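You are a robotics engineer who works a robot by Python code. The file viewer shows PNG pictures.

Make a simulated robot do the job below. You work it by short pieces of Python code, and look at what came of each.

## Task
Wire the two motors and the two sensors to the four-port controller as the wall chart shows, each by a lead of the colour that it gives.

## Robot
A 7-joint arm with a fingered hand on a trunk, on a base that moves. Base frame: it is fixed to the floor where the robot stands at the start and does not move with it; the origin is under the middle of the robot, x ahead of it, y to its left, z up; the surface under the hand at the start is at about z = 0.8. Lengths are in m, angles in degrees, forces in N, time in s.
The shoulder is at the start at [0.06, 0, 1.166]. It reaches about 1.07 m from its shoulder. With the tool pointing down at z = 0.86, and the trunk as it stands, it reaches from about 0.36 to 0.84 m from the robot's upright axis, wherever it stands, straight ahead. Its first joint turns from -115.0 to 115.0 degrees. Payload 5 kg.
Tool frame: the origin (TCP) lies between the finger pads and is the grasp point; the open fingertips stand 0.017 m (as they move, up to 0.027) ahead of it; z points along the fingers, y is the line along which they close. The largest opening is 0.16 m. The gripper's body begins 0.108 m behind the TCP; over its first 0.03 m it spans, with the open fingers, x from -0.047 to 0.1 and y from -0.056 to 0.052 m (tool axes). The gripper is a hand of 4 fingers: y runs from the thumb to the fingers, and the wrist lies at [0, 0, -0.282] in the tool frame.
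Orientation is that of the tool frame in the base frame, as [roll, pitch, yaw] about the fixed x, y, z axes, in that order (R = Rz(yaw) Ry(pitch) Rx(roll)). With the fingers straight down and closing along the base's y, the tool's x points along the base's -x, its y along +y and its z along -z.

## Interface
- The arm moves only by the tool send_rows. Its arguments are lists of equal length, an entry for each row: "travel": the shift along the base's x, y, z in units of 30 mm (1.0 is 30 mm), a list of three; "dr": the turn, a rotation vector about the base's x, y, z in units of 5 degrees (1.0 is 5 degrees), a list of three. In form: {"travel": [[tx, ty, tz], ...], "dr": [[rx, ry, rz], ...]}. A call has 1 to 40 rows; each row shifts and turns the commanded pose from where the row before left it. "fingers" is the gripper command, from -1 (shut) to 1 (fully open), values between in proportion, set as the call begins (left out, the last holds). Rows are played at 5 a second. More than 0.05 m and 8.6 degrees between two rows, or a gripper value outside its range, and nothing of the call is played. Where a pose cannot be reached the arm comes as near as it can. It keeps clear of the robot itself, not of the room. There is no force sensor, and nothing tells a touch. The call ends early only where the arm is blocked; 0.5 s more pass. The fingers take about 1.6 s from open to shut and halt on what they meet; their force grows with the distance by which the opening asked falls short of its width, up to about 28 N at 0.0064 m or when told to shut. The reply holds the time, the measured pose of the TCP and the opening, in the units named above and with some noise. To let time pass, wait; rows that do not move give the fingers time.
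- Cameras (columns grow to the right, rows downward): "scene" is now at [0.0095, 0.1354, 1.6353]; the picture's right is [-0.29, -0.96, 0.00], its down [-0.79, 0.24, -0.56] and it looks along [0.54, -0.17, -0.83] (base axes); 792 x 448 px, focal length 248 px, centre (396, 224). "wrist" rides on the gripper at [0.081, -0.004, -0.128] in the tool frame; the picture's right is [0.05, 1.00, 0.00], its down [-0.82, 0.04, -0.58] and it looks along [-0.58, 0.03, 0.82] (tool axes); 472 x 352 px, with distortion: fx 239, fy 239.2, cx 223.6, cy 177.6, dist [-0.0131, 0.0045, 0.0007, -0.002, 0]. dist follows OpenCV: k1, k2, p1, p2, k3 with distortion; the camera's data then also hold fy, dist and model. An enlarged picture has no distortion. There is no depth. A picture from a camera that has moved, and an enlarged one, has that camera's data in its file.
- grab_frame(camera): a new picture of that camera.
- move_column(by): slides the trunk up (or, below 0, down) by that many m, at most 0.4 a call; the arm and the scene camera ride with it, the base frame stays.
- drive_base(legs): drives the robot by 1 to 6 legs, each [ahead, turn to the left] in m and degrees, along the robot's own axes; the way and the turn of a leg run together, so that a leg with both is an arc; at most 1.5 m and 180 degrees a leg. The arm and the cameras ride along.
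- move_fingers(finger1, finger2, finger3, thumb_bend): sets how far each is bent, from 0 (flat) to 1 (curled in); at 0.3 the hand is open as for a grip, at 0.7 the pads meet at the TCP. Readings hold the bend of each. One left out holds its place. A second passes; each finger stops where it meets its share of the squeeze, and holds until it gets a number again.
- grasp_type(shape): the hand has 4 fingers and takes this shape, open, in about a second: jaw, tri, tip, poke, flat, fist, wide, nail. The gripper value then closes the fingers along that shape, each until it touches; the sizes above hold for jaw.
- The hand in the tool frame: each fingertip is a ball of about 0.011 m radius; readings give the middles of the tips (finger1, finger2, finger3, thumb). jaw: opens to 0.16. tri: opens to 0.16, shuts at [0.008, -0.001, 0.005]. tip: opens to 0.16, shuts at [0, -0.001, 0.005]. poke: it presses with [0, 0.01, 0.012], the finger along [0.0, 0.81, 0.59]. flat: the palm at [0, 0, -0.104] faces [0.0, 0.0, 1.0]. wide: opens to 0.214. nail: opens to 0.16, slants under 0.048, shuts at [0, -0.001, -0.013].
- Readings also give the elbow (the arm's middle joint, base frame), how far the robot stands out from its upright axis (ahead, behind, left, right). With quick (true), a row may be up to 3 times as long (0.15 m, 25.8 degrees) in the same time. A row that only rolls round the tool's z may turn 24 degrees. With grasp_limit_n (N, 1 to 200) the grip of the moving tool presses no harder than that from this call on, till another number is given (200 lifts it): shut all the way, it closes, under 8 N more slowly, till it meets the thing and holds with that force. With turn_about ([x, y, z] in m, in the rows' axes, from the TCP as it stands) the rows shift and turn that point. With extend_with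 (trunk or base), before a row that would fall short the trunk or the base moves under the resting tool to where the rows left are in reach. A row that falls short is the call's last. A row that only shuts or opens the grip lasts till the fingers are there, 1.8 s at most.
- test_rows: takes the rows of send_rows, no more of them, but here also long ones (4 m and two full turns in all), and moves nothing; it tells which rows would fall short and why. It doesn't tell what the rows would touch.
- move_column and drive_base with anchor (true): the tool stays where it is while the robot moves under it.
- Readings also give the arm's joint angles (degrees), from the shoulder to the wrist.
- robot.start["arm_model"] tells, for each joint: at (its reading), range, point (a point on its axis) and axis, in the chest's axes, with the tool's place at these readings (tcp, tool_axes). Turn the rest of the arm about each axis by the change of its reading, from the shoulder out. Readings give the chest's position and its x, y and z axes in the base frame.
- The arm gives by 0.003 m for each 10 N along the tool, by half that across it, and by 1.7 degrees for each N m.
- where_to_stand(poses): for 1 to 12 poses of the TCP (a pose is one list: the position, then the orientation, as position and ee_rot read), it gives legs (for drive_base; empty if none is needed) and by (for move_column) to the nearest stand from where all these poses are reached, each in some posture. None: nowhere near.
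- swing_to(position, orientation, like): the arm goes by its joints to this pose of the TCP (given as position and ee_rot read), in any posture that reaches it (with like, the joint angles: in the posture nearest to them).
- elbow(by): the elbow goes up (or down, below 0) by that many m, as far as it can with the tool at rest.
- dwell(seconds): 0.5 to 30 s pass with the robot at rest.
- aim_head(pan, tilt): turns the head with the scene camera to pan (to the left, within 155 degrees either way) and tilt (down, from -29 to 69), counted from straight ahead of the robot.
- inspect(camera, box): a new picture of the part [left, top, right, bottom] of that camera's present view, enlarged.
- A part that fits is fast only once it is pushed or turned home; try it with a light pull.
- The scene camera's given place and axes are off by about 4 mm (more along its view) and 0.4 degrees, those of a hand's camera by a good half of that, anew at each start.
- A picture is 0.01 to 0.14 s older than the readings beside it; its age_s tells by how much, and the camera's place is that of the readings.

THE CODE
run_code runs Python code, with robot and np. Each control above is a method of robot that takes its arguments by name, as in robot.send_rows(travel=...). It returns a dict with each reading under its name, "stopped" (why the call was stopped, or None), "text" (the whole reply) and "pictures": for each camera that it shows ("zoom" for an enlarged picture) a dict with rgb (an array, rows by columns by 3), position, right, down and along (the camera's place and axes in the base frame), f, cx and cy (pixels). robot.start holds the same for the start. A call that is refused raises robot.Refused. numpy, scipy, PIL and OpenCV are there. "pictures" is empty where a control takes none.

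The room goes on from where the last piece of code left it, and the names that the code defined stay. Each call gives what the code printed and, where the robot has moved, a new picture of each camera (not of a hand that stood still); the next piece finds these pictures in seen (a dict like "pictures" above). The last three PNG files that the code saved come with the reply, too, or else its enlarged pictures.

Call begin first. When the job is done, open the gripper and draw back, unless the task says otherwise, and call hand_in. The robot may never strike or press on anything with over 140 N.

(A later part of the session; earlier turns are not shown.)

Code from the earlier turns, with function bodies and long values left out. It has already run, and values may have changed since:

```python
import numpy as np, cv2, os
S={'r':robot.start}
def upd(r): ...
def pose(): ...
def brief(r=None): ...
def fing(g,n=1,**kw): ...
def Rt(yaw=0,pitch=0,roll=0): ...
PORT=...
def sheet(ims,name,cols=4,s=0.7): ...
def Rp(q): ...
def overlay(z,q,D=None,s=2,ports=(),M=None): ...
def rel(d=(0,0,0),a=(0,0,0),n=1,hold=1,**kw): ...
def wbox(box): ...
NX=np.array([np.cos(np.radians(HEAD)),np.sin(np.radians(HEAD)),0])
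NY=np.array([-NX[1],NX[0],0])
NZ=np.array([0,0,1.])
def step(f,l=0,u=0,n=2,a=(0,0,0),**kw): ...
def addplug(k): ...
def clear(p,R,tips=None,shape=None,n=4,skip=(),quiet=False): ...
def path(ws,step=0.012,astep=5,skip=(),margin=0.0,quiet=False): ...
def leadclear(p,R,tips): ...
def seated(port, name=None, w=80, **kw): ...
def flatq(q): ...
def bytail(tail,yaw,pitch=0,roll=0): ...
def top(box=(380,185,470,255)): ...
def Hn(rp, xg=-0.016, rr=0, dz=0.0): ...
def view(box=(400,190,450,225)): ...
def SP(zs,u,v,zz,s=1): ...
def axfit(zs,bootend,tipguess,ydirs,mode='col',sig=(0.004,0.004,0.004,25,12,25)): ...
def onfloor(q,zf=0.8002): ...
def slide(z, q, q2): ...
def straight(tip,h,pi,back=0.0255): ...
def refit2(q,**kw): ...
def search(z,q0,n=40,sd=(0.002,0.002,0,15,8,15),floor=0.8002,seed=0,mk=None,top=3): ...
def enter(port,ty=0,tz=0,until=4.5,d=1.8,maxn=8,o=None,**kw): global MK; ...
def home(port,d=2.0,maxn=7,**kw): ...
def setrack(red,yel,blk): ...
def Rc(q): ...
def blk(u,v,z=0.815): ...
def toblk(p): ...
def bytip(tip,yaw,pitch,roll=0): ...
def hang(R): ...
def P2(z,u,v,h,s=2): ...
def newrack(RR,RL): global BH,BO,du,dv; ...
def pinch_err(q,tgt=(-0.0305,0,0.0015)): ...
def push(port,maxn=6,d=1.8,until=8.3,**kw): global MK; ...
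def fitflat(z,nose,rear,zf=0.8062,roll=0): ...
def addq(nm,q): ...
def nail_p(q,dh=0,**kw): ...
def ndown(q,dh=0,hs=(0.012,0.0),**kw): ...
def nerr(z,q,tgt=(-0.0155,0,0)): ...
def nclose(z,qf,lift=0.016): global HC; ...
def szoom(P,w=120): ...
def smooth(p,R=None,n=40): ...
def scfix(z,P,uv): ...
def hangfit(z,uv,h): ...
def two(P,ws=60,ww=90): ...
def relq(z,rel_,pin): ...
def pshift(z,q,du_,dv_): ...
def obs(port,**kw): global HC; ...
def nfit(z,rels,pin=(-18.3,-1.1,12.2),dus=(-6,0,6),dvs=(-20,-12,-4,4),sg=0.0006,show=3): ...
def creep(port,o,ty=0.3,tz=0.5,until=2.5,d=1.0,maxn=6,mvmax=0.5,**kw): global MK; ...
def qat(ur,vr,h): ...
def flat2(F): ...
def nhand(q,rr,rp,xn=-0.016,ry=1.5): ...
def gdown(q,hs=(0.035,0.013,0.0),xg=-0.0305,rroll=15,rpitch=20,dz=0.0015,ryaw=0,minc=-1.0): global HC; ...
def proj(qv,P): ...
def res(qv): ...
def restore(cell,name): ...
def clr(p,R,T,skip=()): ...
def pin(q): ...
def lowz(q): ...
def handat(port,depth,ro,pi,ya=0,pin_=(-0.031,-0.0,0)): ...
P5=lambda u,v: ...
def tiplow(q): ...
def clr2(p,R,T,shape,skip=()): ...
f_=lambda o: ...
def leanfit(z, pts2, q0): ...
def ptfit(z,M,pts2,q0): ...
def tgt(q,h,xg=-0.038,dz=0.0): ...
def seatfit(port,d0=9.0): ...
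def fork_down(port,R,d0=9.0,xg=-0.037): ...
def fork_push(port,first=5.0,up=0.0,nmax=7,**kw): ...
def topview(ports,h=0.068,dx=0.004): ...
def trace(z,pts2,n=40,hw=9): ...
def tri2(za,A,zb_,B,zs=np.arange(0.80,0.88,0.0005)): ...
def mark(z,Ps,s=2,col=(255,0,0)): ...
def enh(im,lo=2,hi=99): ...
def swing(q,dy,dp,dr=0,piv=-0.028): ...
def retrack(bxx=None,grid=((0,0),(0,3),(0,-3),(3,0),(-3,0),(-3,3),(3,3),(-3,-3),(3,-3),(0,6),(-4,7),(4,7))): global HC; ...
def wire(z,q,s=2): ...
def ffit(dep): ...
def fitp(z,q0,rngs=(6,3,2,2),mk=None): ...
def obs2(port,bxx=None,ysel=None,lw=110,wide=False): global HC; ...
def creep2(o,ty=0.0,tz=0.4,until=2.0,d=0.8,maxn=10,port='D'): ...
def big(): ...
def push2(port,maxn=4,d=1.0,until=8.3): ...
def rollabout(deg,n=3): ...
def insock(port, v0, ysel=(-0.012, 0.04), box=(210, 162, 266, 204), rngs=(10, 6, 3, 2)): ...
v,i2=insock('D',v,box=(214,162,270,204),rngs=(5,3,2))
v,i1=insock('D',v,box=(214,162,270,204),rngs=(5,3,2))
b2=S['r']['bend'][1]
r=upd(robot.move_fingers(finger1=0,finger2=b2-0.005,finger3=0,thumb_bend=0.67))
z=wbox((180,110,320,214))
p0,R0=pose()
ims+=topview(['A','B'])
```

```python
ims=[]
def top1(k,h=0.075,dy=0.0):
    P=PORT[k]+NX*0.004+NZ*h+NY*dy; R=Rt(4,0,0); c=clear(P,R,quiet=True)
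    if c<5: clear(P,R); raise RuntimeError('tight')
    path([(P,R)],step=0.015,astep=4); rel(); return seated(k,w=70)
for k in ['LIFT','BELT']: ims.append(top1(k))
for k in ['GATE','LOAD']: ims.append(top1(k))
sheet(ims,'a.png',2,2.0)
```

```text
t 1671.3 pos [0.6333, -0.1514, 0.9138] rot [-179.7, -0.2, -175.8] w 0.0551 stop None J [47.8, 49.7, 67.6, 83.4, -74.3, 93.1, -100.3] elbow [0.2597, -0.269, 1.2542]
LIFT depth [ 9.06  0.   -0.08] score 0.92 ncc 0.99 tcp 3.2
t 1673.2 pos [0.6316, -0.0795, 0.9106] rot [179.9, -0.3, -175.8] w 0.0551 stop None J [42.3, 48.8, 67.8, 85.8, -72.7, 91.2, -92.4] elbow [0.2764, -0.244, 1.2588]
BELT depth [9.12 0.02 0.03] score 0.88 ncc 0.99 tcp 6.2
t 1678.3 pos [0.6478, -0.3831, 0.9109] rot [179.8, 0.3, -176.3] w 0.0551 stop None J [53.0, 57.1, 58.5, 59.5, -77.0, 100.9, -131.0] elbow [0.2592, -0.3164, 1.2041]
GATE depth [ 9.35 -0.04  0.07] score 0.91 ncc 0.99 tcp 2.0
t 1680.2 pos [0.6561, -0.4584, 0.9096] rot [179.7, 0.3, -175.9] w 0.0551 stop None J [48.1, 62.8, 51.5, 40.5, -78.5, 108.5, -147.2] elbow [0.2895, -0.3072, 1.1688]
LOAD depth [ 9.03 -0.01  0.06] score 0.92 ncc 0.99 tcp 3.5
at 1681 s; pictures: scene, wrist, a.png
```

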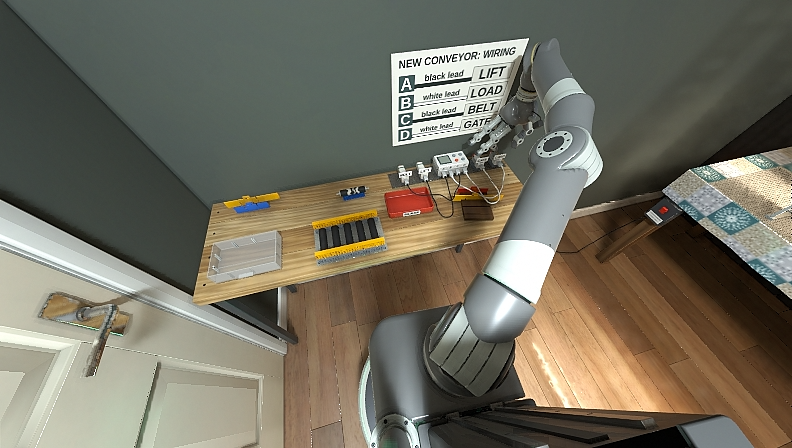

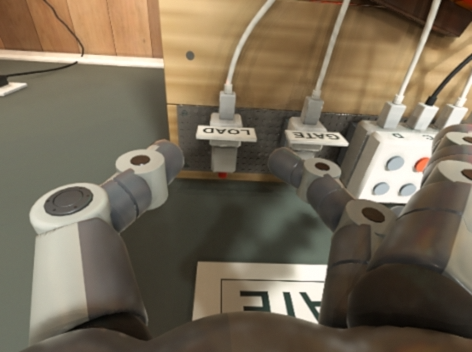

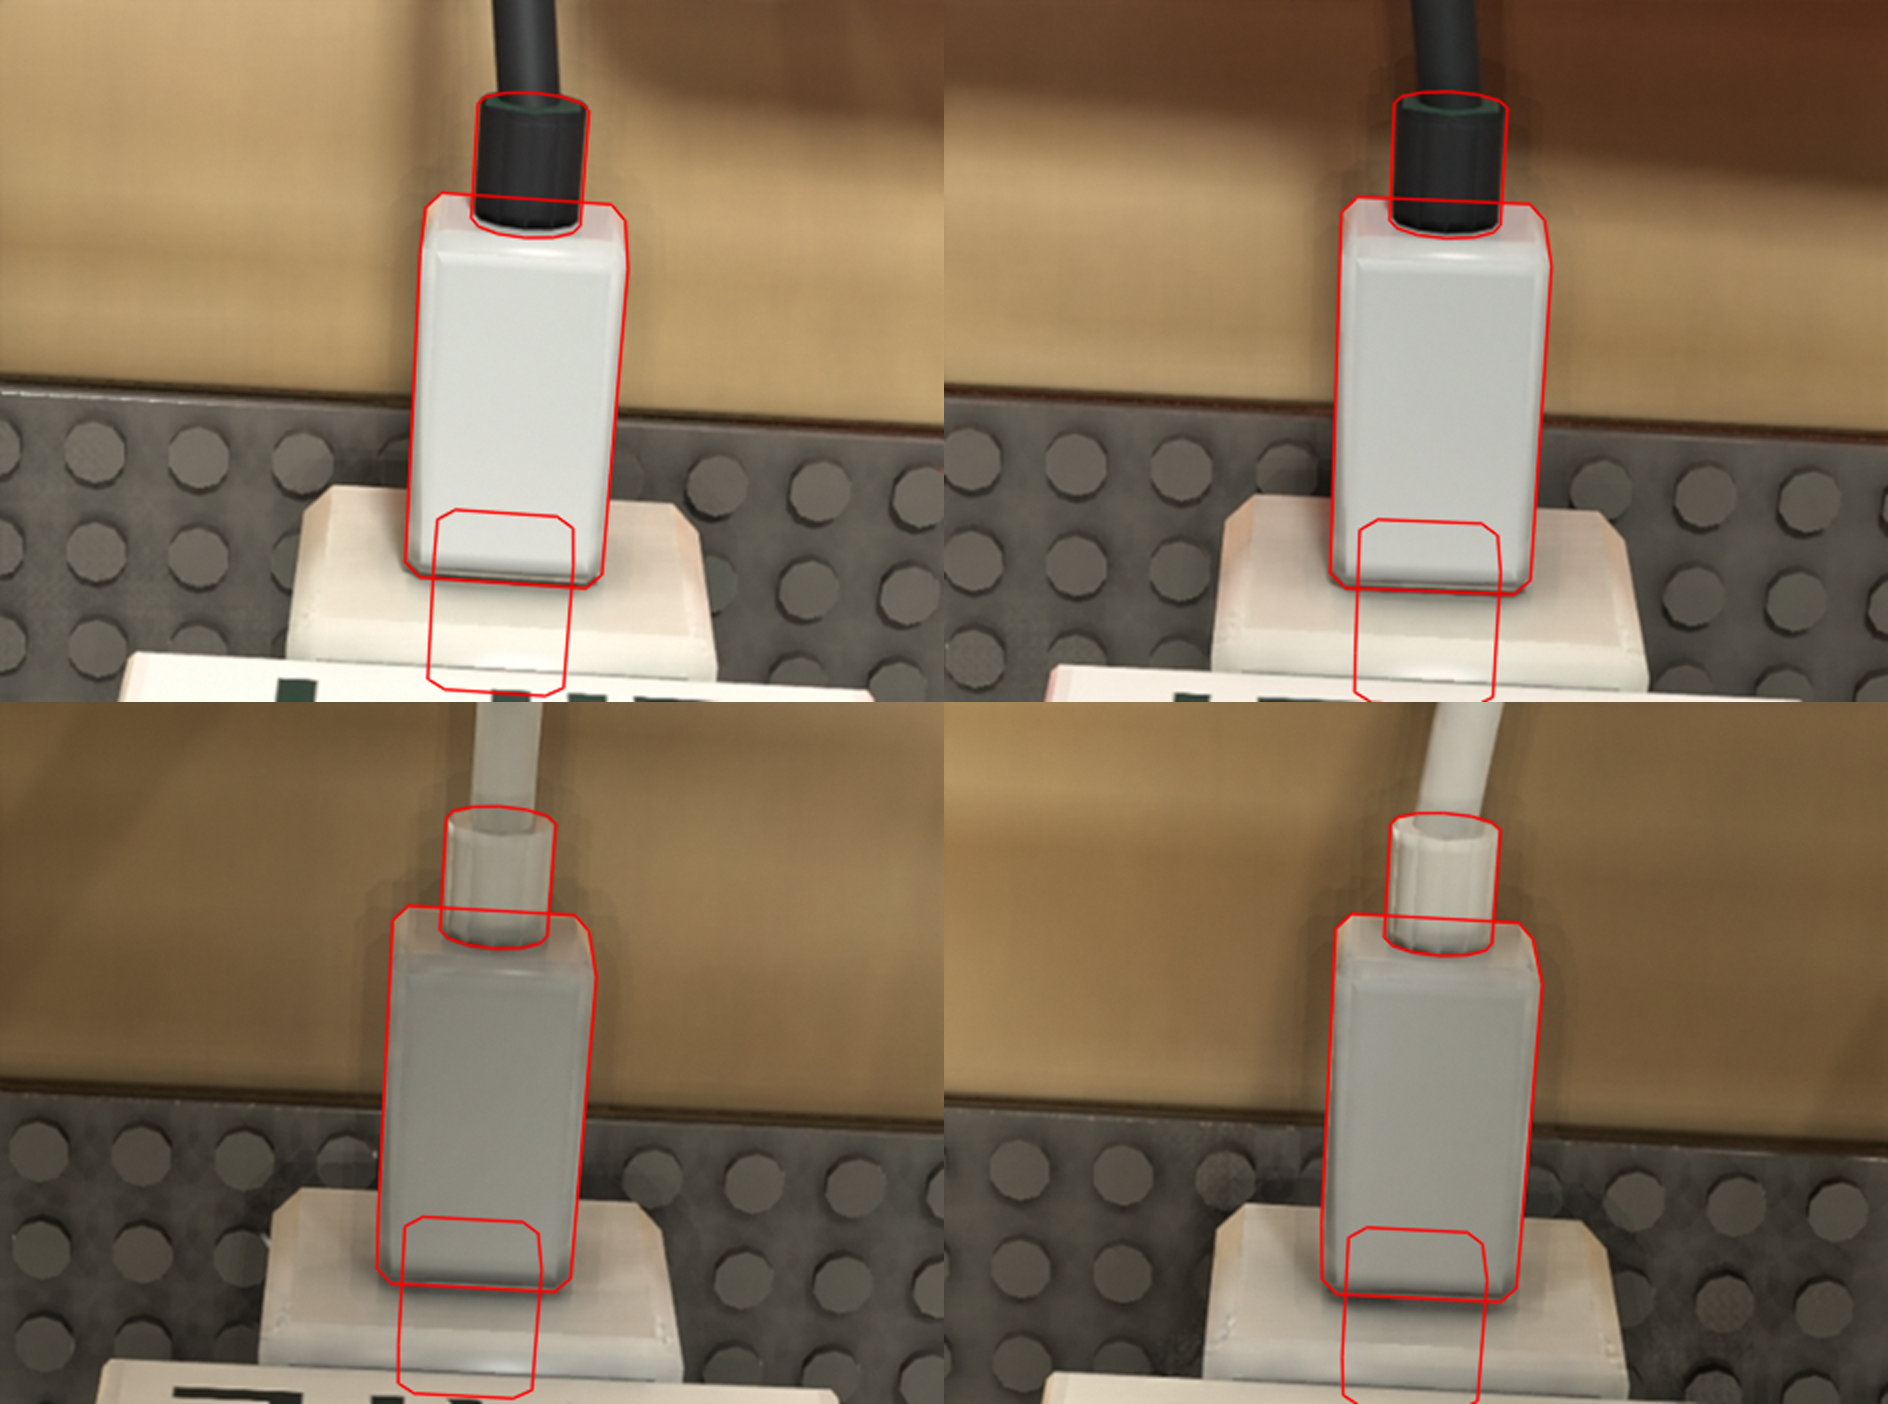

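```python
p0,R0=pose(); path([(np.array([0.60,-0.42,0.92]),R0),(np.array([0.59,-0.27,0.91]),Rt(4,10,5))],step=0.015,astep=4)
fing(-0.9,4,grasp_limit_n=5)
T_=np.array(S['r']['fingertips']); lc=(T_[1]+T_[3])/2
for pt in (20,26,32):
    for ro in (3,7,11):
        R=Rt(3,pt,ro); out=[]
        for xg in (-0.035,-0.028):
            out.append([c for c in clr2(PORT['B']+NX*xg-R@lc,R,T_,'tip') if c[1] not in('plugB','bootB')][:4])
        print(pt,ro,out[0],'\n     ',out[1])
```

```text
t 1684.3 pos [0.5893, -0.2695, 0.9098] rot [175.3, 10.1, -175.8] w 0.0551 stop None J [72.1, 49.3, 74.9, 94.5, -66.8, 76.9, -106.9] elbow [0.1581, -0.3394, 1.26]
g -0.9 w 0.0075 bend [0.02, 0.68, 0.02, 0.68] tips [[0.0303, 0.1231, -0.0128], [0.0004, 0.0154, 0.0067], [-0.03, 0.1248, -0.0147], [-0.0004, -0.0169, 0.0041]]
20 3 [(-6.5, 'bootA', 'f2_0'), (-5.7, 'bootC', 'thumb0'), (1.6, 'plugC', 'thumb0'), (2.9, 'plugA', 'f2_0')] 
      [(-6.5, 'bootA', 'f2_0'), (-5.7, 'bootC', 'thumb0'), (-5.0, 'plugC', 'thumb0'), (-3.9, 'plugA', 'f2_0')]
20 7 [(-6.8, 'bootC', 'thumb0'), (-5.1, 'bootA', 'f2_0'), (1.2, 'plugC', 'thumb0'), (3.4, 'plugA', 'f2_0')] 
      [(-6.8, 'bootC', 'thumb0'), (-5.5, 'plugC', 'thumb0'), (-5.1, 'bootA', 'f2_0'), (-3.4, 'plugA', 'f2_0')]
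20 11 [(-8.3, 'bootC', 'thumb0'), (-3.7, 'bootA', 'f2_0'), (0.8, 'plugC', 'thumb0'), (3.8, 'plugA', 'f2_0')] 
      [(-8.3, 'bootC', 'thumb0'), (-6.0, 'plugC', 'thumb0'), (-3.7, 'bootA', 'f2_0'), (-2.9, 'plugA', 'f2_0')]
26 3 [(-6.7, 'bootA', 'f2_0'), (-5.8, 'bootC', 'thumb0'), (1.6, 'plugC', 'thumb0'), (3.0, 'plugA', 'f2_0')] 
      [(-6.7, 'bootA', 'f2_0'), (-5.8, 'bootC', 'thumb0'), (-4.7, 'plugC', 'thumb0'), (-3.7, 'plugA', 'f2_0')]
26 7 [(-6.9, 'bootC', 'thumb0'), (-5.4, 'bootA', 'f2_0'), (1.2, 'plugC', 'thumb0'), (3.4, 'plugA', 'f2_0')] 
      [(-6.9, 'bootC', 'thumb0'), (-5.4, 'bootA', 'f2_0'), (-5.3, 'plugC', 'thumb0'), (-3.1, 'plugA', 'f2_0')]
26 11 [(-8.5, 'bootC', 'thumb0'), (-4.0, 'bootA', 'f2_0'), (0.7, 'plugC', 'thumb0'), (3.9, 'plugA', 'f2_0')] 
      [(-8.5, 'bootC', 'thumb0'), (-5.9, 'plugC', 'thumb0'), (-4.0, 'bootA', 'f2_0'), (-2.4, 'plugA', 'f2_0')]
32 3 [(-6.8, 'bootA', 'f2_0'), (-6.0, 'bootC', 'thumb0'), (1.7, 'plugC', 'thumb0'), (2.9, 'plugA', 'f2_0')] 
      [(-6.8, 'bootA', 'f2_0'), (-6.0, 'bootC', 'thumb0'), (-4.4, 'plugC', 'thumb0'), (-3.5, 'plugA', 'f2_0')]
32 7 [(-7.1, 'bootC', 'thumb0'), (-5.6, 'bootA', 'f2_0'), (1.1, 'plugC', 'thumb0'), (3.4, 'plugA', 'f2_0')] 
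      [(-7.3, 'bootC', 'thumb0'), (-5.7, 'bootA', 'f2_0'), (-5.1, 'plugC', 'thumb0'), (-2.8, 'plugA', 'f2_0')]
32 11 [(-8.8, 'bootC', 'thumb0'), (-4.2, 'bootA', 'f2_0'), (0.6, 'plugC', 'thumb0'), (4.0, 'plugA', 'f2_0')] 
      [(-8.8, 'bootC', 'thumb0'), (-5.8, 'plugC', 'thumb0'), (-4.4, 'bootA', 'f2_0'), (-2.1, 'plugA', 'f2_0')]
at 1686 s; pictures: scene, wrist
```

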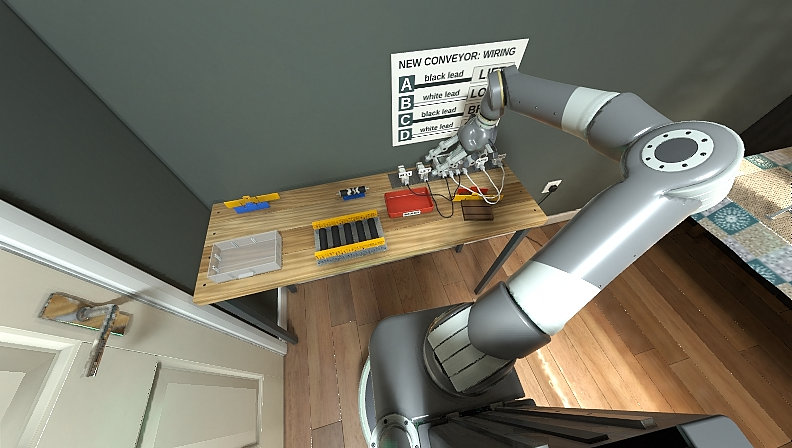

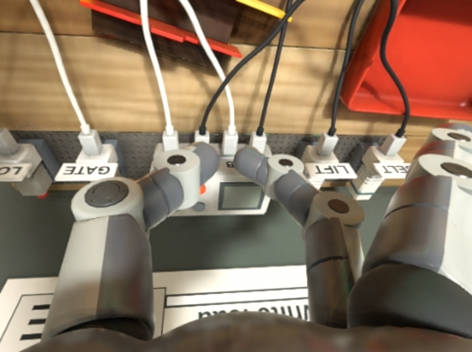

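```python
fing(-0.95,3,grasp_limit_n=5)
T_=np.array(S['r']['fingertips']); lc=(T_[1]+T_[3])/2
for h in (0.004,0.006):
  for ro in (2,5):
        R=Rt(3,24,ro); out=[]
        for xg in (-0.036,-0.030):
            out.append(clr2(PORT['B']+NX*xg+NZ*h-R@lc,R,T_,'tip')[:6])
        print(h,ro,out[0],'\n     ',out[1])
```

```text
g -0.95 w 0.0027 bend [0.02, 0.69, 0.0, 0.69] tips [[0.0299, 0.1244, -0.0144], [0.0003, 0.0113, 0.0061], [-0.0306, 0.1255, -0.0157], [-0.0004, -0.0144, 0.0033]]
0.004 2 [(-1.9, 'bootA', 'f2_0'), (-0.7, 'bootB', 'thumb0'), (-0.2, 'bootC', 'thumb0'), (3.1, 'plugB', 'thumb0'), (4.2, 'plugC', 'thumb0'), (4.6, 'plugA', 'f2_0')] 
      [(-2.1, 'plugB', 'thumb0'), (-1.9, 'bootA', 'f2_0'), (-1.1, 'plugC', 'thumb0'), (-0.9, 'plugA', 'f2_0'), (-0.7, 'bootB', 'thumb0'), (-0.2, 'bootC', 'thumb0')]
0.004 5 [(-1.1, 'bootA', 'f2_0'), (-1.1, 'bootC', 'thumb0'), (-0.8, 'bootB', 'thumb0'), (2.9, 'plugB', 'thumb0'), (3.8, 'plugC', 'thumb0'), (5.0, 'plugA', 'f2_0')] 
      [(-2.2, 'plugB', 'thumb0'), (-1.6, 'plugC', 'thumb0'), (-1.1, 'bootA', 'f2_0'), (-1.1, 'bootC', 'thumb0'), (-0.8, 'bootB', 'thumb0'), (-0.5, 'plugA', 'f2_0')]
0.006 2 [(-0.4, 'bootA', 'f2_0'), (0.0, 'bootB', 'thumb0'), (1.2, 'bootC', 'thumb0'), (3.2, 'plugB', 'thumb0'), (4.2, 'plugC', 'thumb0'), (4.7, 'plugA', 'f2_0')] 
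      [(-2.0, 'plugB', 'thumb0'), (-0.7, 'plugA', 'f2_0'), (-0.6, 'plugC', 'thumb0'), (-0.4, 'bootA', 'f2_0'), (0.0, 'bootB', 'thumb0'), (1.1, 'LIFTlab', 'f3_0')]
0.006 5 [(-0.2, 'bootB', 'thumb0'), (0.4, 'bootC', 'thumb0'), (0.5, 'bootA', 'f2_0'), (2.9, 'plugB', 'thumb0'), (3.9, 'plugC', 'thumb0'), (5.1, 'plugA', 'f2_0')] 
      [(-2.2, 'plugB', 'thumb0'), (-1.2, 'plugC', 'thumb0'), (-0.2, 'bootB', 'thumb0'), (-0.2, 'plugA', 'f2_0'), (0.4, 'bootC', 'thumb0'), (0.5, 'bootA', 'f2_0')]
at 1687 s; pictures: scene, wrist
```

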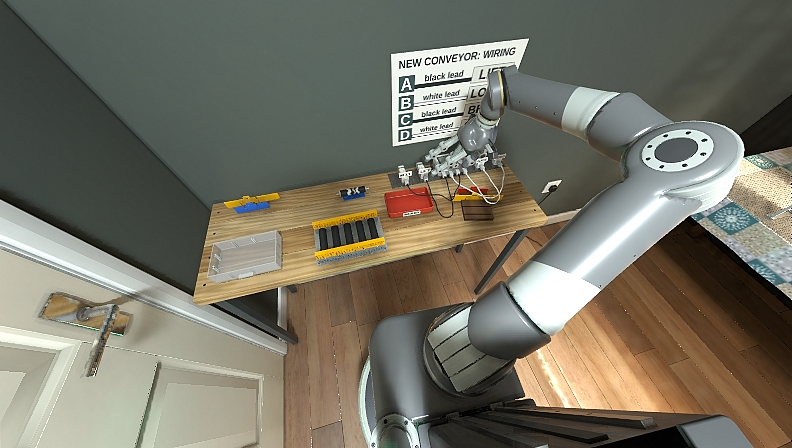

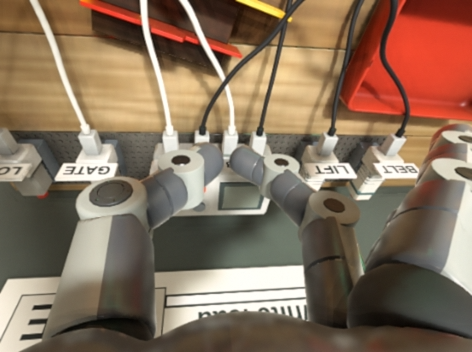

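```python
R=Rt(4,26,6); p=PORT['B']-NX*0.036+NZ*0.006-R@lc
print(clr2(p+NX*0.009,R,T_,'tip')[:9])
path([(p+NZ*0.03,R),(p+NZ*0.010,R)],step=0.008,astep=3); rel()
z,q=seatfit('B',9.0); e=pin(q); i1=overlay(z,q,s=1)
d=Rp(q)@(np.array([-0.036,-0.001,0.0062])-e); print(d); assert np.linalg.norm(d)<0.015
rel(d,n=4)
z,q=seatfit('B',9.0); e=pin(q); i2=overlay(z,q,s=1)
sheet([i1,i2],'a.png',2,2.0)
```

```text
[(-4.5, 'plugB', 'thumb0'), (-3.7, 'plugC', 'thumb0'), (-2.2, 'plugA', 'f2_0'), (-0.2, 'bootB', 'thumb0'), (0.0, 'bootC', 'thumb0'), (0.7, 'bootA', 'f2_0'), (9.0, 'LIFTlab', 'f3_0'), (14.2, 'ctrl', 'thumb0'), (15.7, 'plugD', 'thumb0')]
t 1689.5 pos [0.6, -0.256, 0.8546] rot [173.9, 26.3, -176.3] w 0.0036 stop None J [81.6, 54.7, 77.6, 110.2, -71.9, 48.6, -89.9] elbow [0.1122, -0.3759, 1.2312]
seatfit 0.62 [ 1.1  0.3  0.1  2.5 -1.5  1.1]
pinch in plug [-35.8  -0.1  15.3] rel [ 4.5  3.7 24.5]
[ 0.0001 -0.0008 -0.0091]
seatfit 0.64 [-0.4 -0.7  0.   3.1  0.3 -0.3]
pinch in plug [-34.8   1.2   5.3] rel [ 5.8  3.3 26.4]
at 1691 s; pictures: scene, wrist, a.png
```

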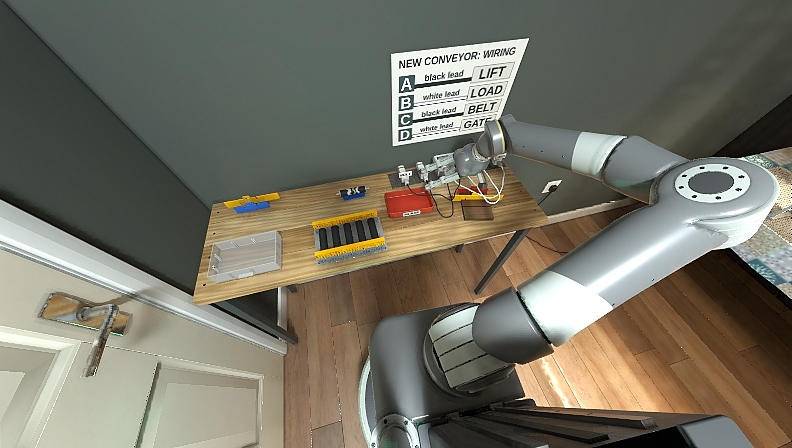

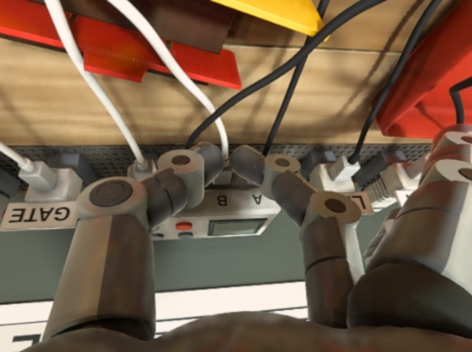

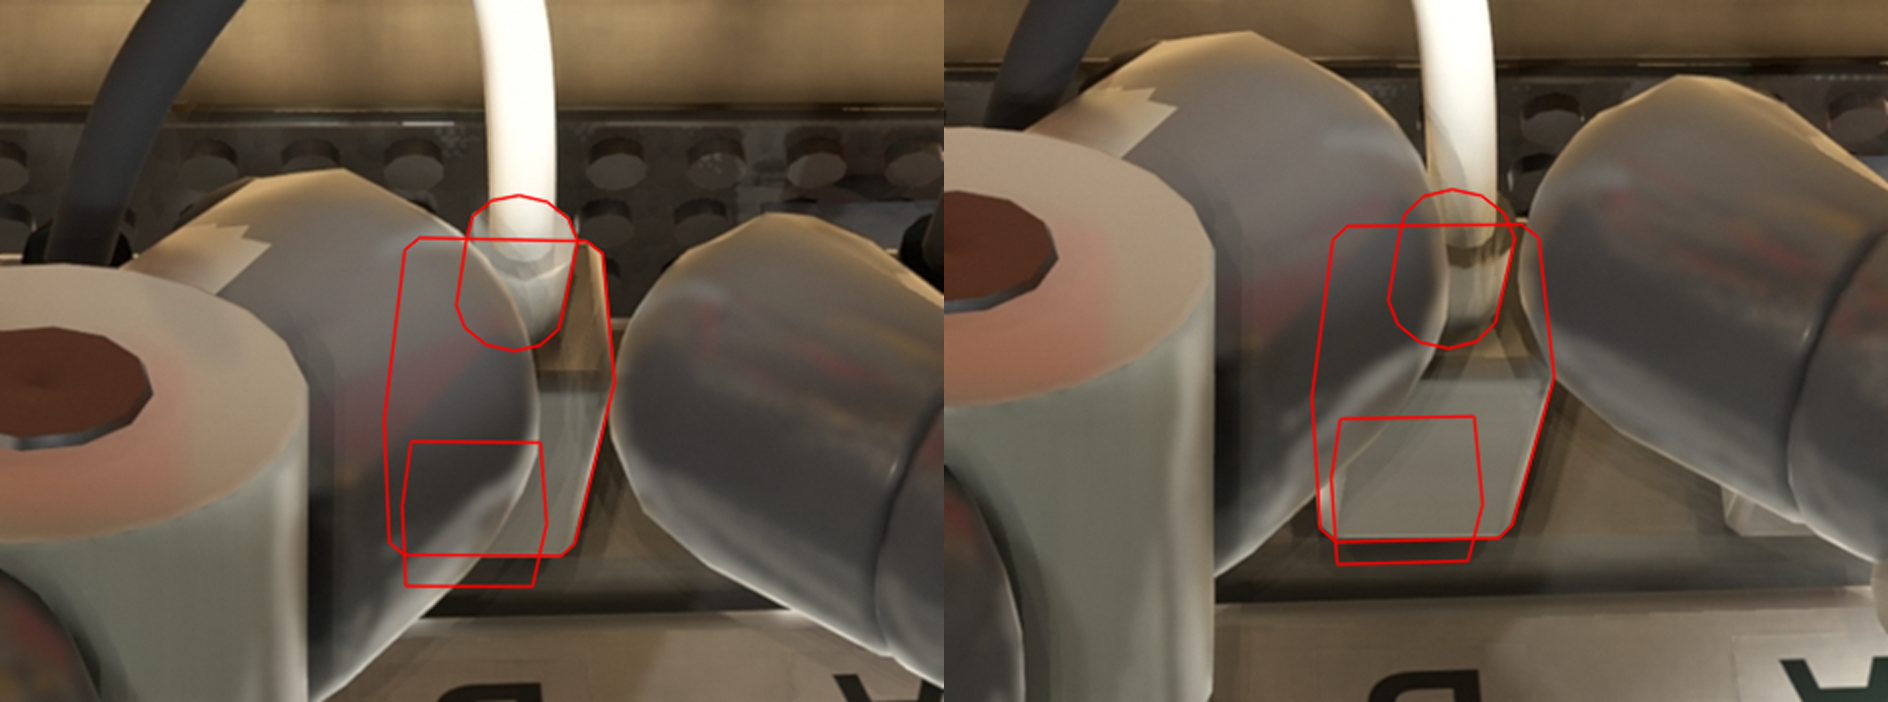

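```python
step(1.5,-1.5,0,n=2,grasp_limit_n=14)
ims=[]; hs=[]
for k in range(8):
    step(1.5,0,0,n=1); im=seated('B',ysel=(-0.018,0.021)); ims.append(im); T_=np.array(S['r']['fingertips']); hs.append((pose()[0]-PORT['B'])@NX*1000); print('   ',np.round(T_[[1,3]]*1000,1).tolist(),np.round((pose()[0]-PORT['B'])@NZ*1000,1))
    if hs[-1]>-28.3 or (len(hs)>3 and hs[-1]-hs[-3]<1.0 and hs[-1]>-30): break
sheet(ims[-4:],'a.png',4,1.0)
```

```text
B depth [ 8.3  -0.12 -0.01] score 0.97 ncc 0.96 tcp -33.1
    [[0.3, 12.3, 6.7], [-0.4, -14.4, 3.3]] 10.9
B depth [ 8.23 -0.13 -0.01] score 0.98 ncc 0.95 tcp -32.9
    [[0.3, 12.3, 6.7], [-0.4, -14.4, 3.3]] 11.0
B depth [ 8.28 -0.1  -0.01] score 0.98 ncc 0.95 tcp -32.7
    [[0.3, 12.3, 6.7], [-0.4, -14.4, 3.3]] 10.9
B depth [ 8.49 -0.07 -0.01] score 1.0 ncc 0.94 tcp -33.8
    [[0.3, 12.3, 6.7], [-0.4, -14.4, 3.3]] 11.0
B depth [ 8.44 -0.1  -0.01] score 0.99 ncc 0.94 tcp -33.6
    [[0.3, 12.3, 6.7], [-0.2, -12.9, 3.9]] 11.2
B depth [ 8.43 -0.15 -0.01] score 1.0 ncc 0.95 tcp -33.9
    [[0.3, 12.3, 6.7], [-0.2, -12.9, 3.9]] 10.4
B depth [ 8.44 -0.07 -0.01] score 0.96 ncc 0.95 tcp -33.9
    [[0.3, 12.3, 6.7], [0.0, -14.2, 3.9]] 10.8
B depth [ 8.38 -0.1  -0.01] score 0.99 ncc 0.95 tcp -32.9
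    [[0.3, 12.3, 6.7], [0.0, -14.2, 3.9]] 10.7
at 1697 s; pictures: scene, wrist, a.png
```

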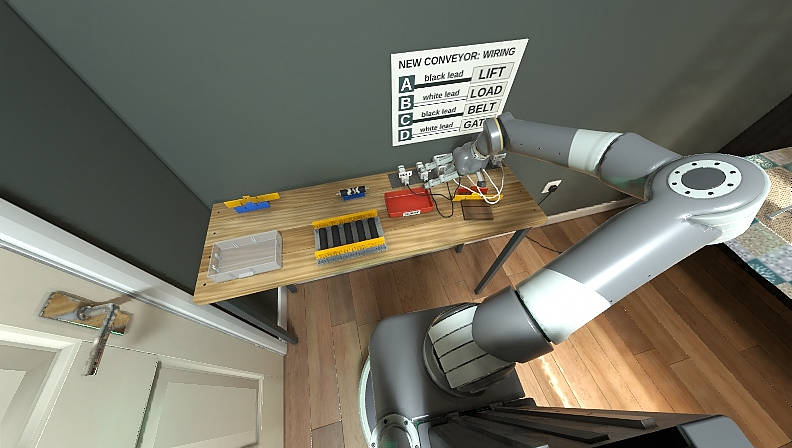

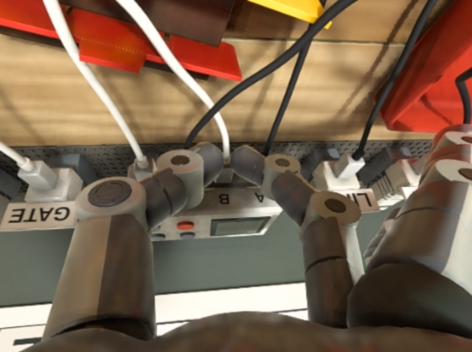

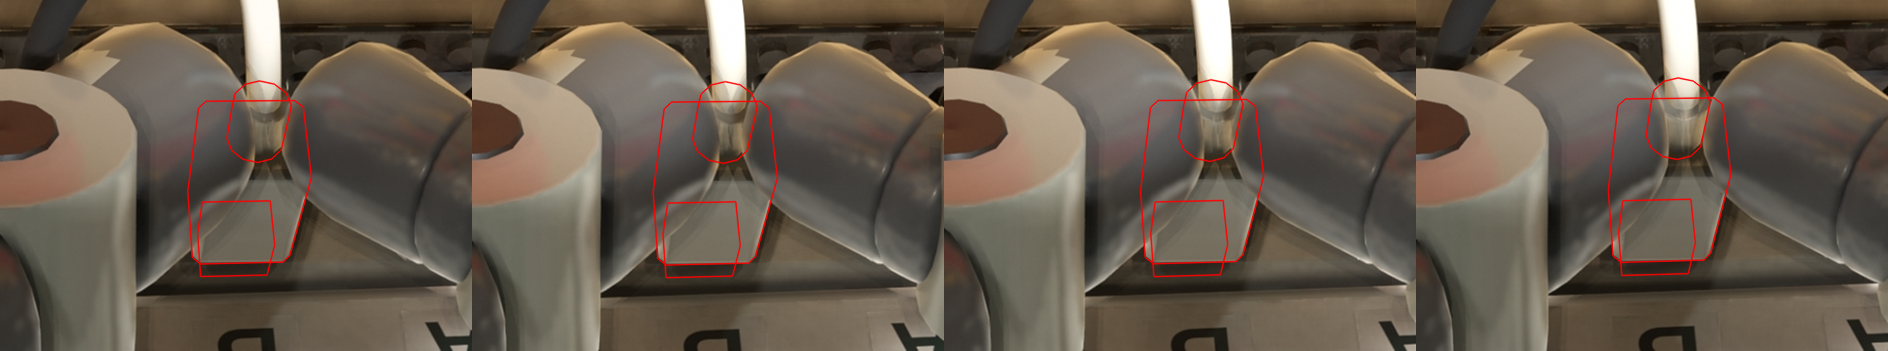

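```python
brief()
for k in range(4):
    step(-3,0,0,n=2); t=(pose()[0]-PORT['B'])@NX*1000; print(round(t,1),round((pose()[0]-PORT['B'])@NZ*1000,1))
    if t<-35.5: break
step(-1,0,20,n=5); step(-5,0,30,n=4); fing(-0.3,4,grasp_limit_n=5)
ims=topview(['A','B']); ims+=topview(['C','D'])
sheet(ims,'a.png',2,2.0)
```

```text
t 1696.5 pos [0.6044, -0.2579, 0.8467] rot [173.7, 25.3, -177.1] w 0.0039 stop None J [79.7, 55.0, 75.8, 108.9, -72.0, 48.8, -89.2] elbow [0.121, -0.3735, 1.2273]
-33.0 10.5
-33.4 10.9
-34.0 12.4
-35.6 12.8
g -0.3 w 0.055 bend [0.02, 0.56, 0.01, 0.56] tips [[0.03, 0.1242, -0.0156], [0.0003, 0.0384, 0.007], [-0.0298, 0.125, -0.0151], [0.0004, -0.0405, 0.0044]]
t 1706.5 pos [0.6412, -0.2405, 0.9033] rot [179.9, -0.1, -175.9] w 0.0552 stop None J [50.6, 50.8, 61.9, 77.5, -71.9, 92.5, -111.0] elbow [0.257, -0.2873, 1.242]
A depth [ 9.39 -0.12  0.01] score 0.96 ncc 0.98 tcp 5.1
B depth [ 8.79 -0.1   0.19] score 0.93 ncc 0.98 tcp 5.1
t 1708.4 pos [0.6454, -0.2948, 0.9008] rot [179.9, 0.0, -175.9] w 0.0552 stop None J [52.2, 52.9, 60.2, 72.1, -73.1, 94.5, -118.2] elbow [0.2506, -0.2984, 1.2326]
C depth [ 9.5   0.   -0.02] score 0.96 ncc 0.98 tcp 5.4
D depth [9.5  0.09 0.04] score 0.94 ncc 0.98 tcp 5.5
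at 1709 s; pictures: scene, wrist, a.png
```

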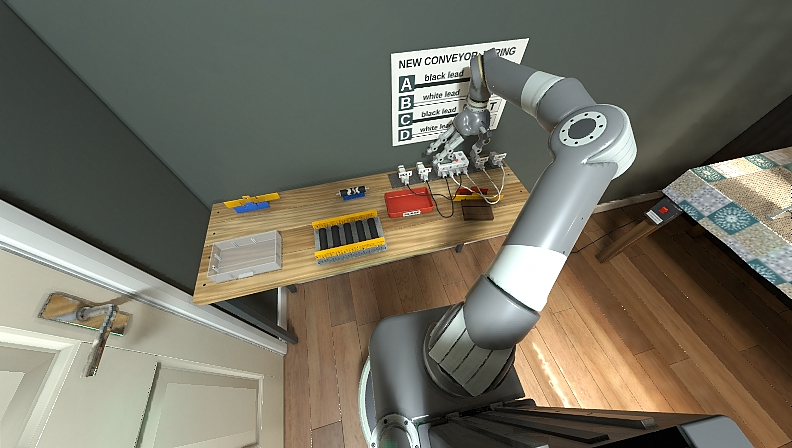

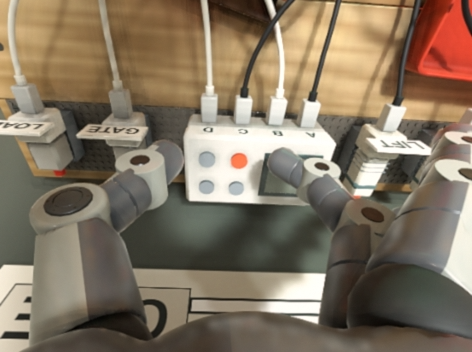

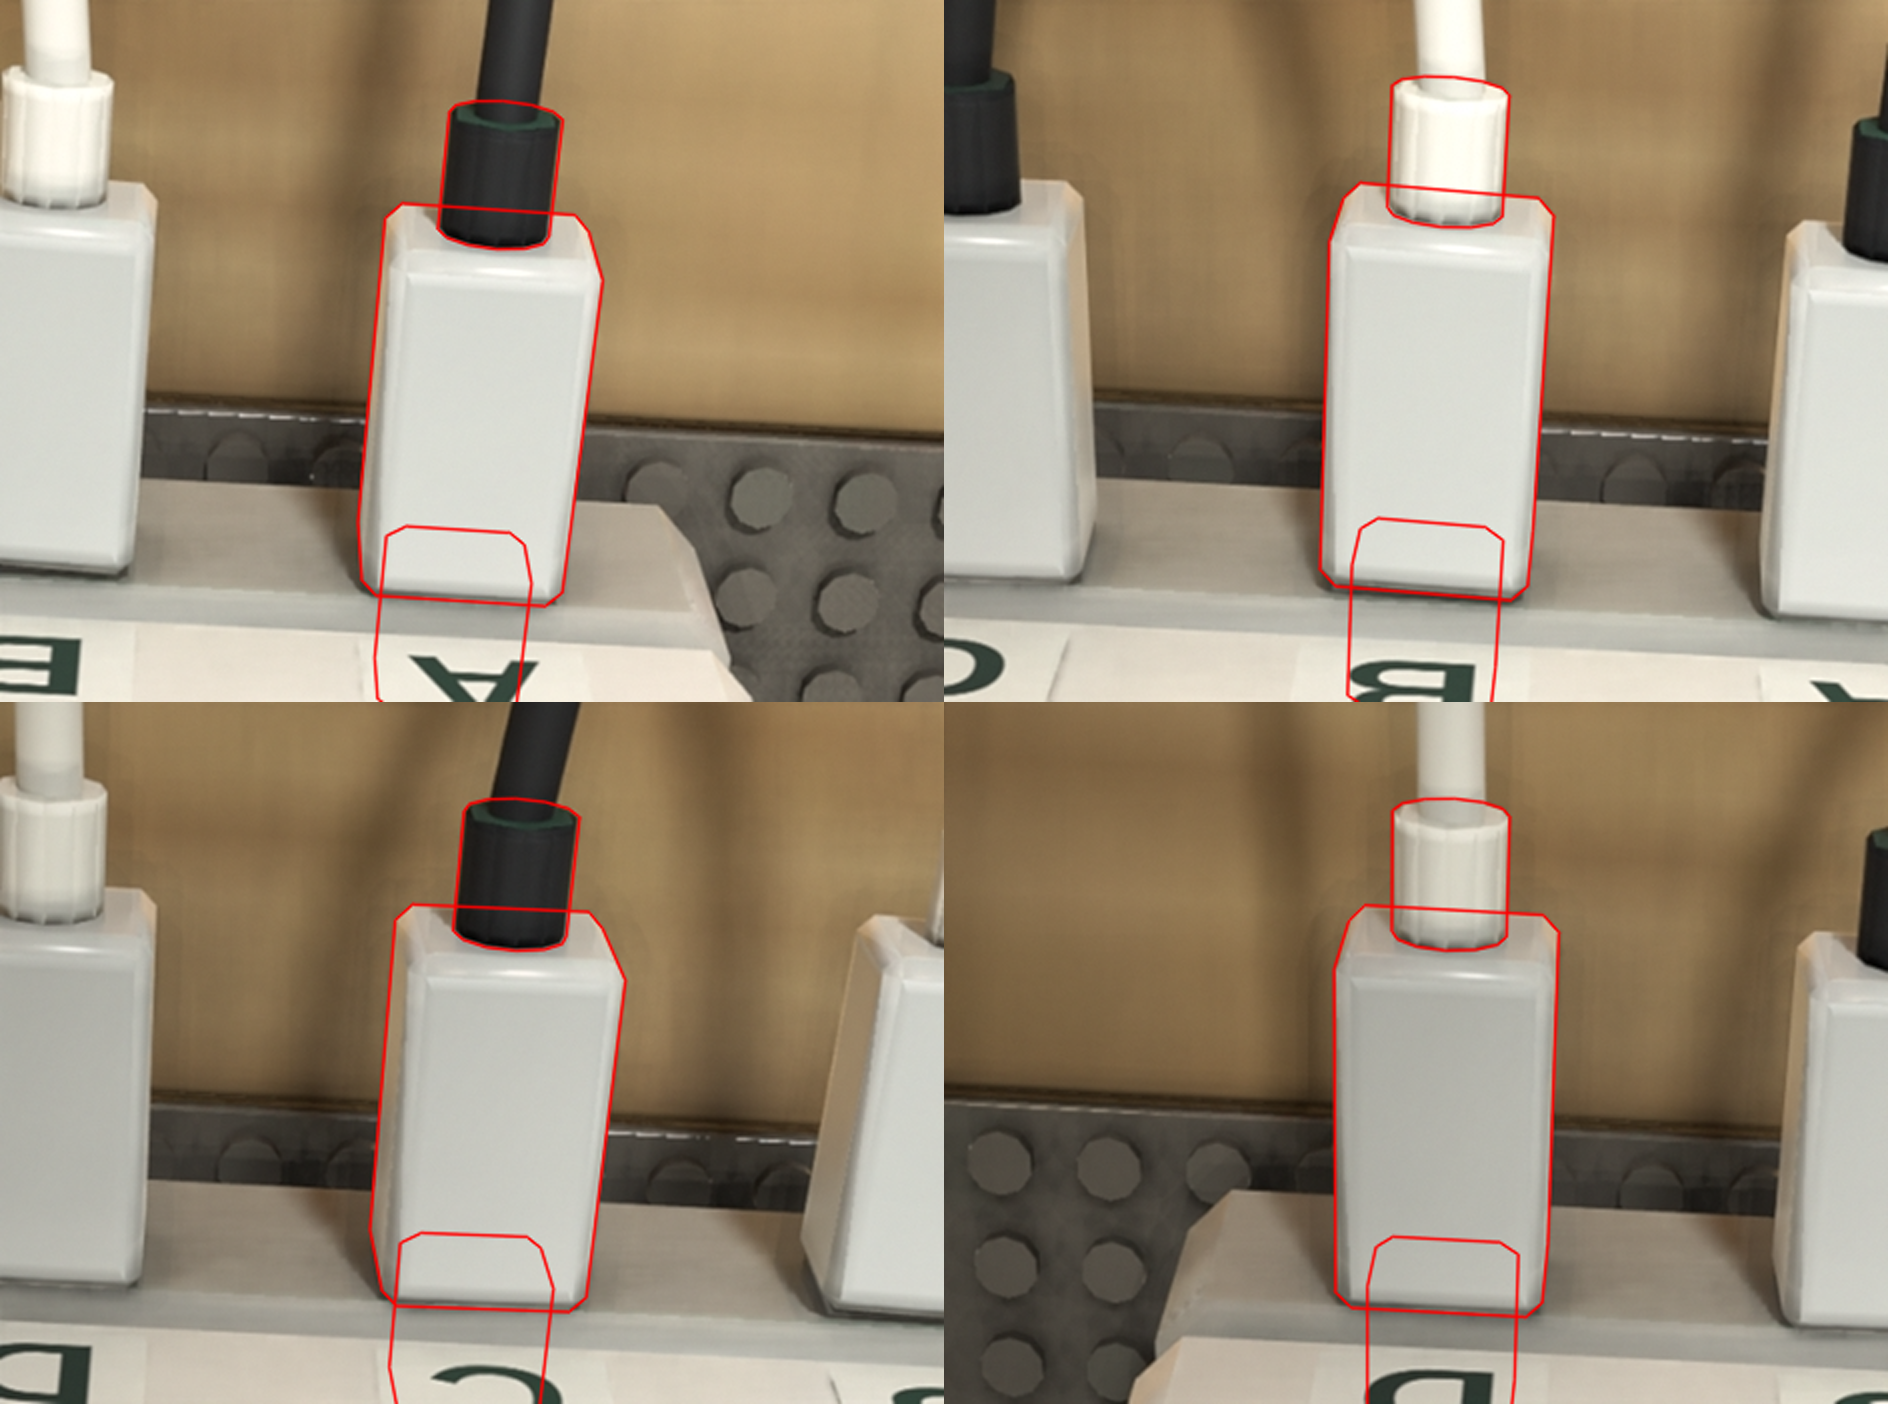

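```python
path([(np.array([0.595,-0.258,0.895]),Rt(4,15,4))],step=0.012,astep=4)
fing(-0.95,3,grasp_limit_n=14)
r=upd(robot.move_fingers(finger1=0,finger2=0.715,finger3=0,thumb_bend=0.705)); print(r['bend'],r['fingertips'])
T_=np.array(S['r']['fingertips']); lc=(T_[1]+T_[3])/2
R=Rt(4,24,5); p=PORT['B']-NX*0.038+NZ*0.007-R@lc
print(clr2(p+NX*0.005,R,T_,'tip')[:9])
path([(p+NZ*0.03,R),(p+NZ*0.008,R)],step=0.008,astep=3); rel()
z,q=seatfit('B',9.0); e=pin(q); i1=overlay(z,q,s=1)
sheet([i1],'a.png',1,2.0)
```

```text
t 1710.5 pos [0.5939, -0.2595, 0.896] rot [176.3, 15.1, -176.1] w 0.0552 stop None J [75.1, 49.0, 76.4, 100.8, -67.2, 67.1, -99.7] elbow [0.143, -0.3413, 1.2605]
g -0.95 w 0.0041 bend [0.01, 0.69, 0.06, 0.69] tips [[0.0303, 0.1238, -0.0133], [0.0003, 0.0122, 0.0057], [-0.0295, 0.1182, -0.0089], [-0.0004, -0.0149, 0.0046]]
[0.0, 0.71, 0.06, 0.7] [[0.0295, 0.1249, -0.0153], [0.0001, 0.0091, 0.0056], [-0.0297, 0.12, -0.0092], [-0.0002, -0.0134, 0.0045]]
[(-1.6, 'bootB', 'thumb0'), (-0.8, 'plugB', 'thumb0'), (1.7, 'bootC', 'thumb0'), (1.9, 'plugC', 'thumb0'), (2.9, 'bootA', 'f2_0'), (3.8, 'plugA', 'f2_0'), (7.0, 'LIFTlab', 'f3_0'), (18.2, 'LIFT', 'f3_0'), (19.0, 'bootD', 'thumb1')]
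t 1716.2 pos [0.5984, -0.2567, 0.858] rot [175.0, 23.9, -175.7] w 0.1319 stop None J [80.1, 52.5, 76.3, 109.3, -70.0, 50.4, -91.4] elbow [0.1204, -0.3677, 1.2432]
seatfit 0.6 [-0.3 -0.6  0.   2.4 -1.1  1.6]
pinch in plug [-35.9  -0.9  18. ] rel [ 3.1  3.8 22.5]
at 1717 s; pictures: scene, wrist, a.png
```

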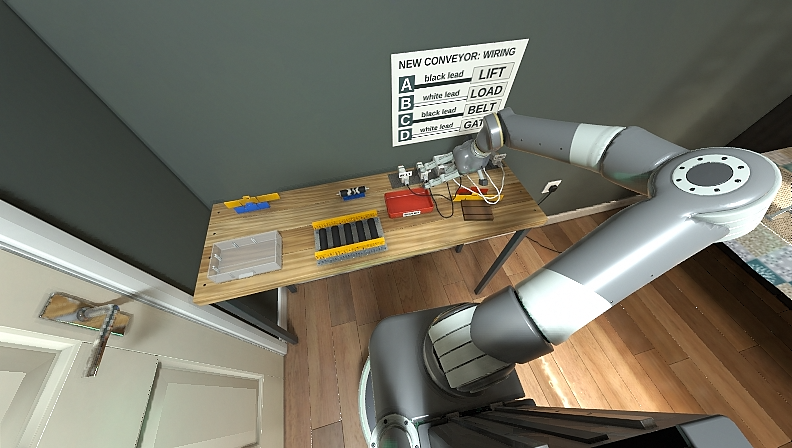

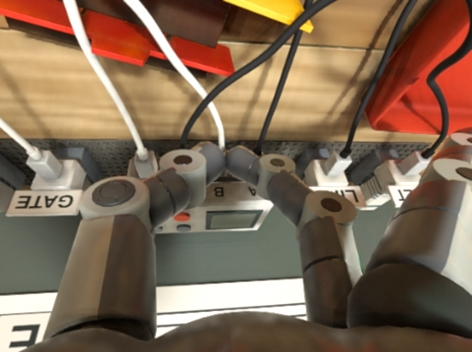

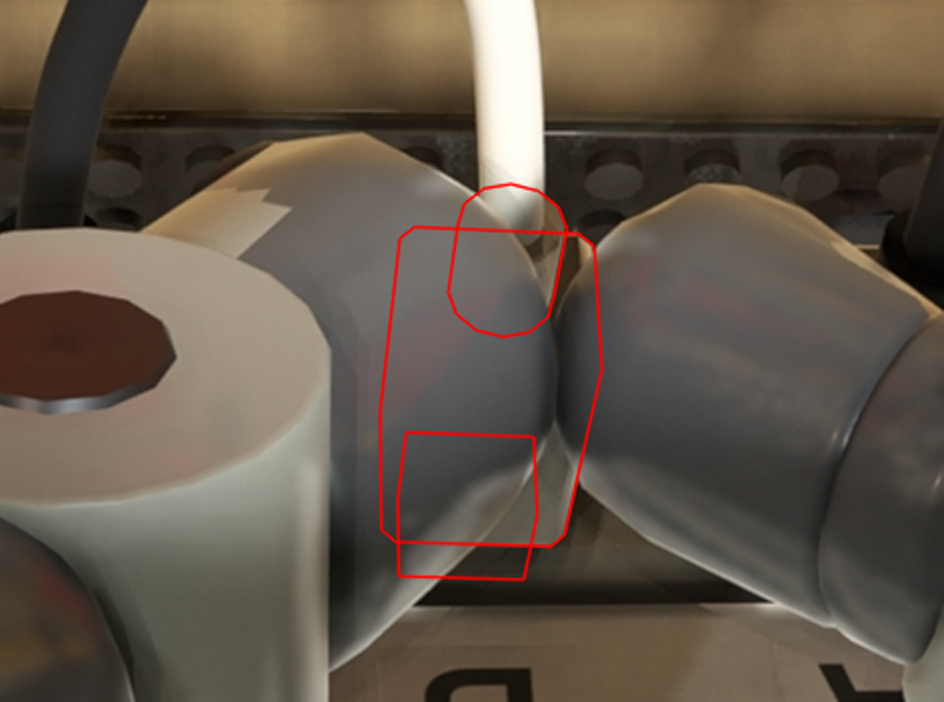

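```python
step(-1.5,-0.7,-10.3,n=4)
z,q=seatfit('B',9.0); e=pin(q); ims=[overlay(z,q,s=1)]
t0=(pose()[0]-PORT['B'])@NX*1000; cmd=0
for k in range(7):
    step(1.6,0,0,n=1); cmd+=1.6; im=seated('B',ysel=(-0.018,0.021)); ims.append(im); T_=np.array(S['r']['fingertips']); t=(pose()[0]-PORT['B'])@NX*1000
    print('   over',round(t0+cmd-t,1),np.round(T_[[1,3]]*1000,1).tolist(),np.round((pose()[0]-PORT['B'])@NZ*1000,1))
    if t0+cmd-t>6: break
sheet(ims,'a.png',4,1.0)
```

```text
seatfit 0.76 [0.2 0.6 0.1 3.3 0.1 0.6]
pinch in plug [-39.8  -0.6   5.4] rel [ 4.1  3.1 23.8]
B depth [ 8.14 -0.08 -0.  ] score 0.99 ncc 0.96 tcp -39.5
   over -0.7 [[0.1, 9.1, 5.6], [-0.2, -13.4, 4.5]] 10.7
B depth [ 8.01 -0.11 -0.01] score 0.99 ncc 0.94 tcp -37.8
   over -0.7 [[0.1, 9.1, 5.6], [-0.2, -13.4, 4.5]] 11.9
B depth [ 8.12 -0.1  -0.01] score 0.98 ncc 0.95 tcp -37.9
   over 1.0 [[0.1, 9.1, 5.6], [-0.2, -13.4, 4.5]] 11.9
B depth [ 8.15 -0.11 -0.01] score 0.98 ncc 0.94 tcp -36.5
   over 1.2 [[0.1, 9.1, 5.6], [-0.2, -13.4, 4.5]] 11.9
B depth [ 8.12 -0.02 -0.  ] score 0.97 ncc 0.93 tcp -33.1
   over -0.6 [[0.1, 9.1, 5.6], [-0.2, -13.4, 4.5]] 11.7
B depth [ 8.36  0.17 -0.  ] score 0.96 ncc 0.91 tcp -32.7
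   over 0.6 [[0.1, 9.1, 5.6], [-0.3, -12.1, 4.1]] 11.9
B depth [ 8.68 -0.01 -0.01] score 0.98 ncc 0.91 tcp -33.1
   over 2.6 [[0.5, 8.8, 5.0], [0.6, -12.2, 4.8]] 11.5
at 1723 s; pictures: scene, wrist, a.png
```

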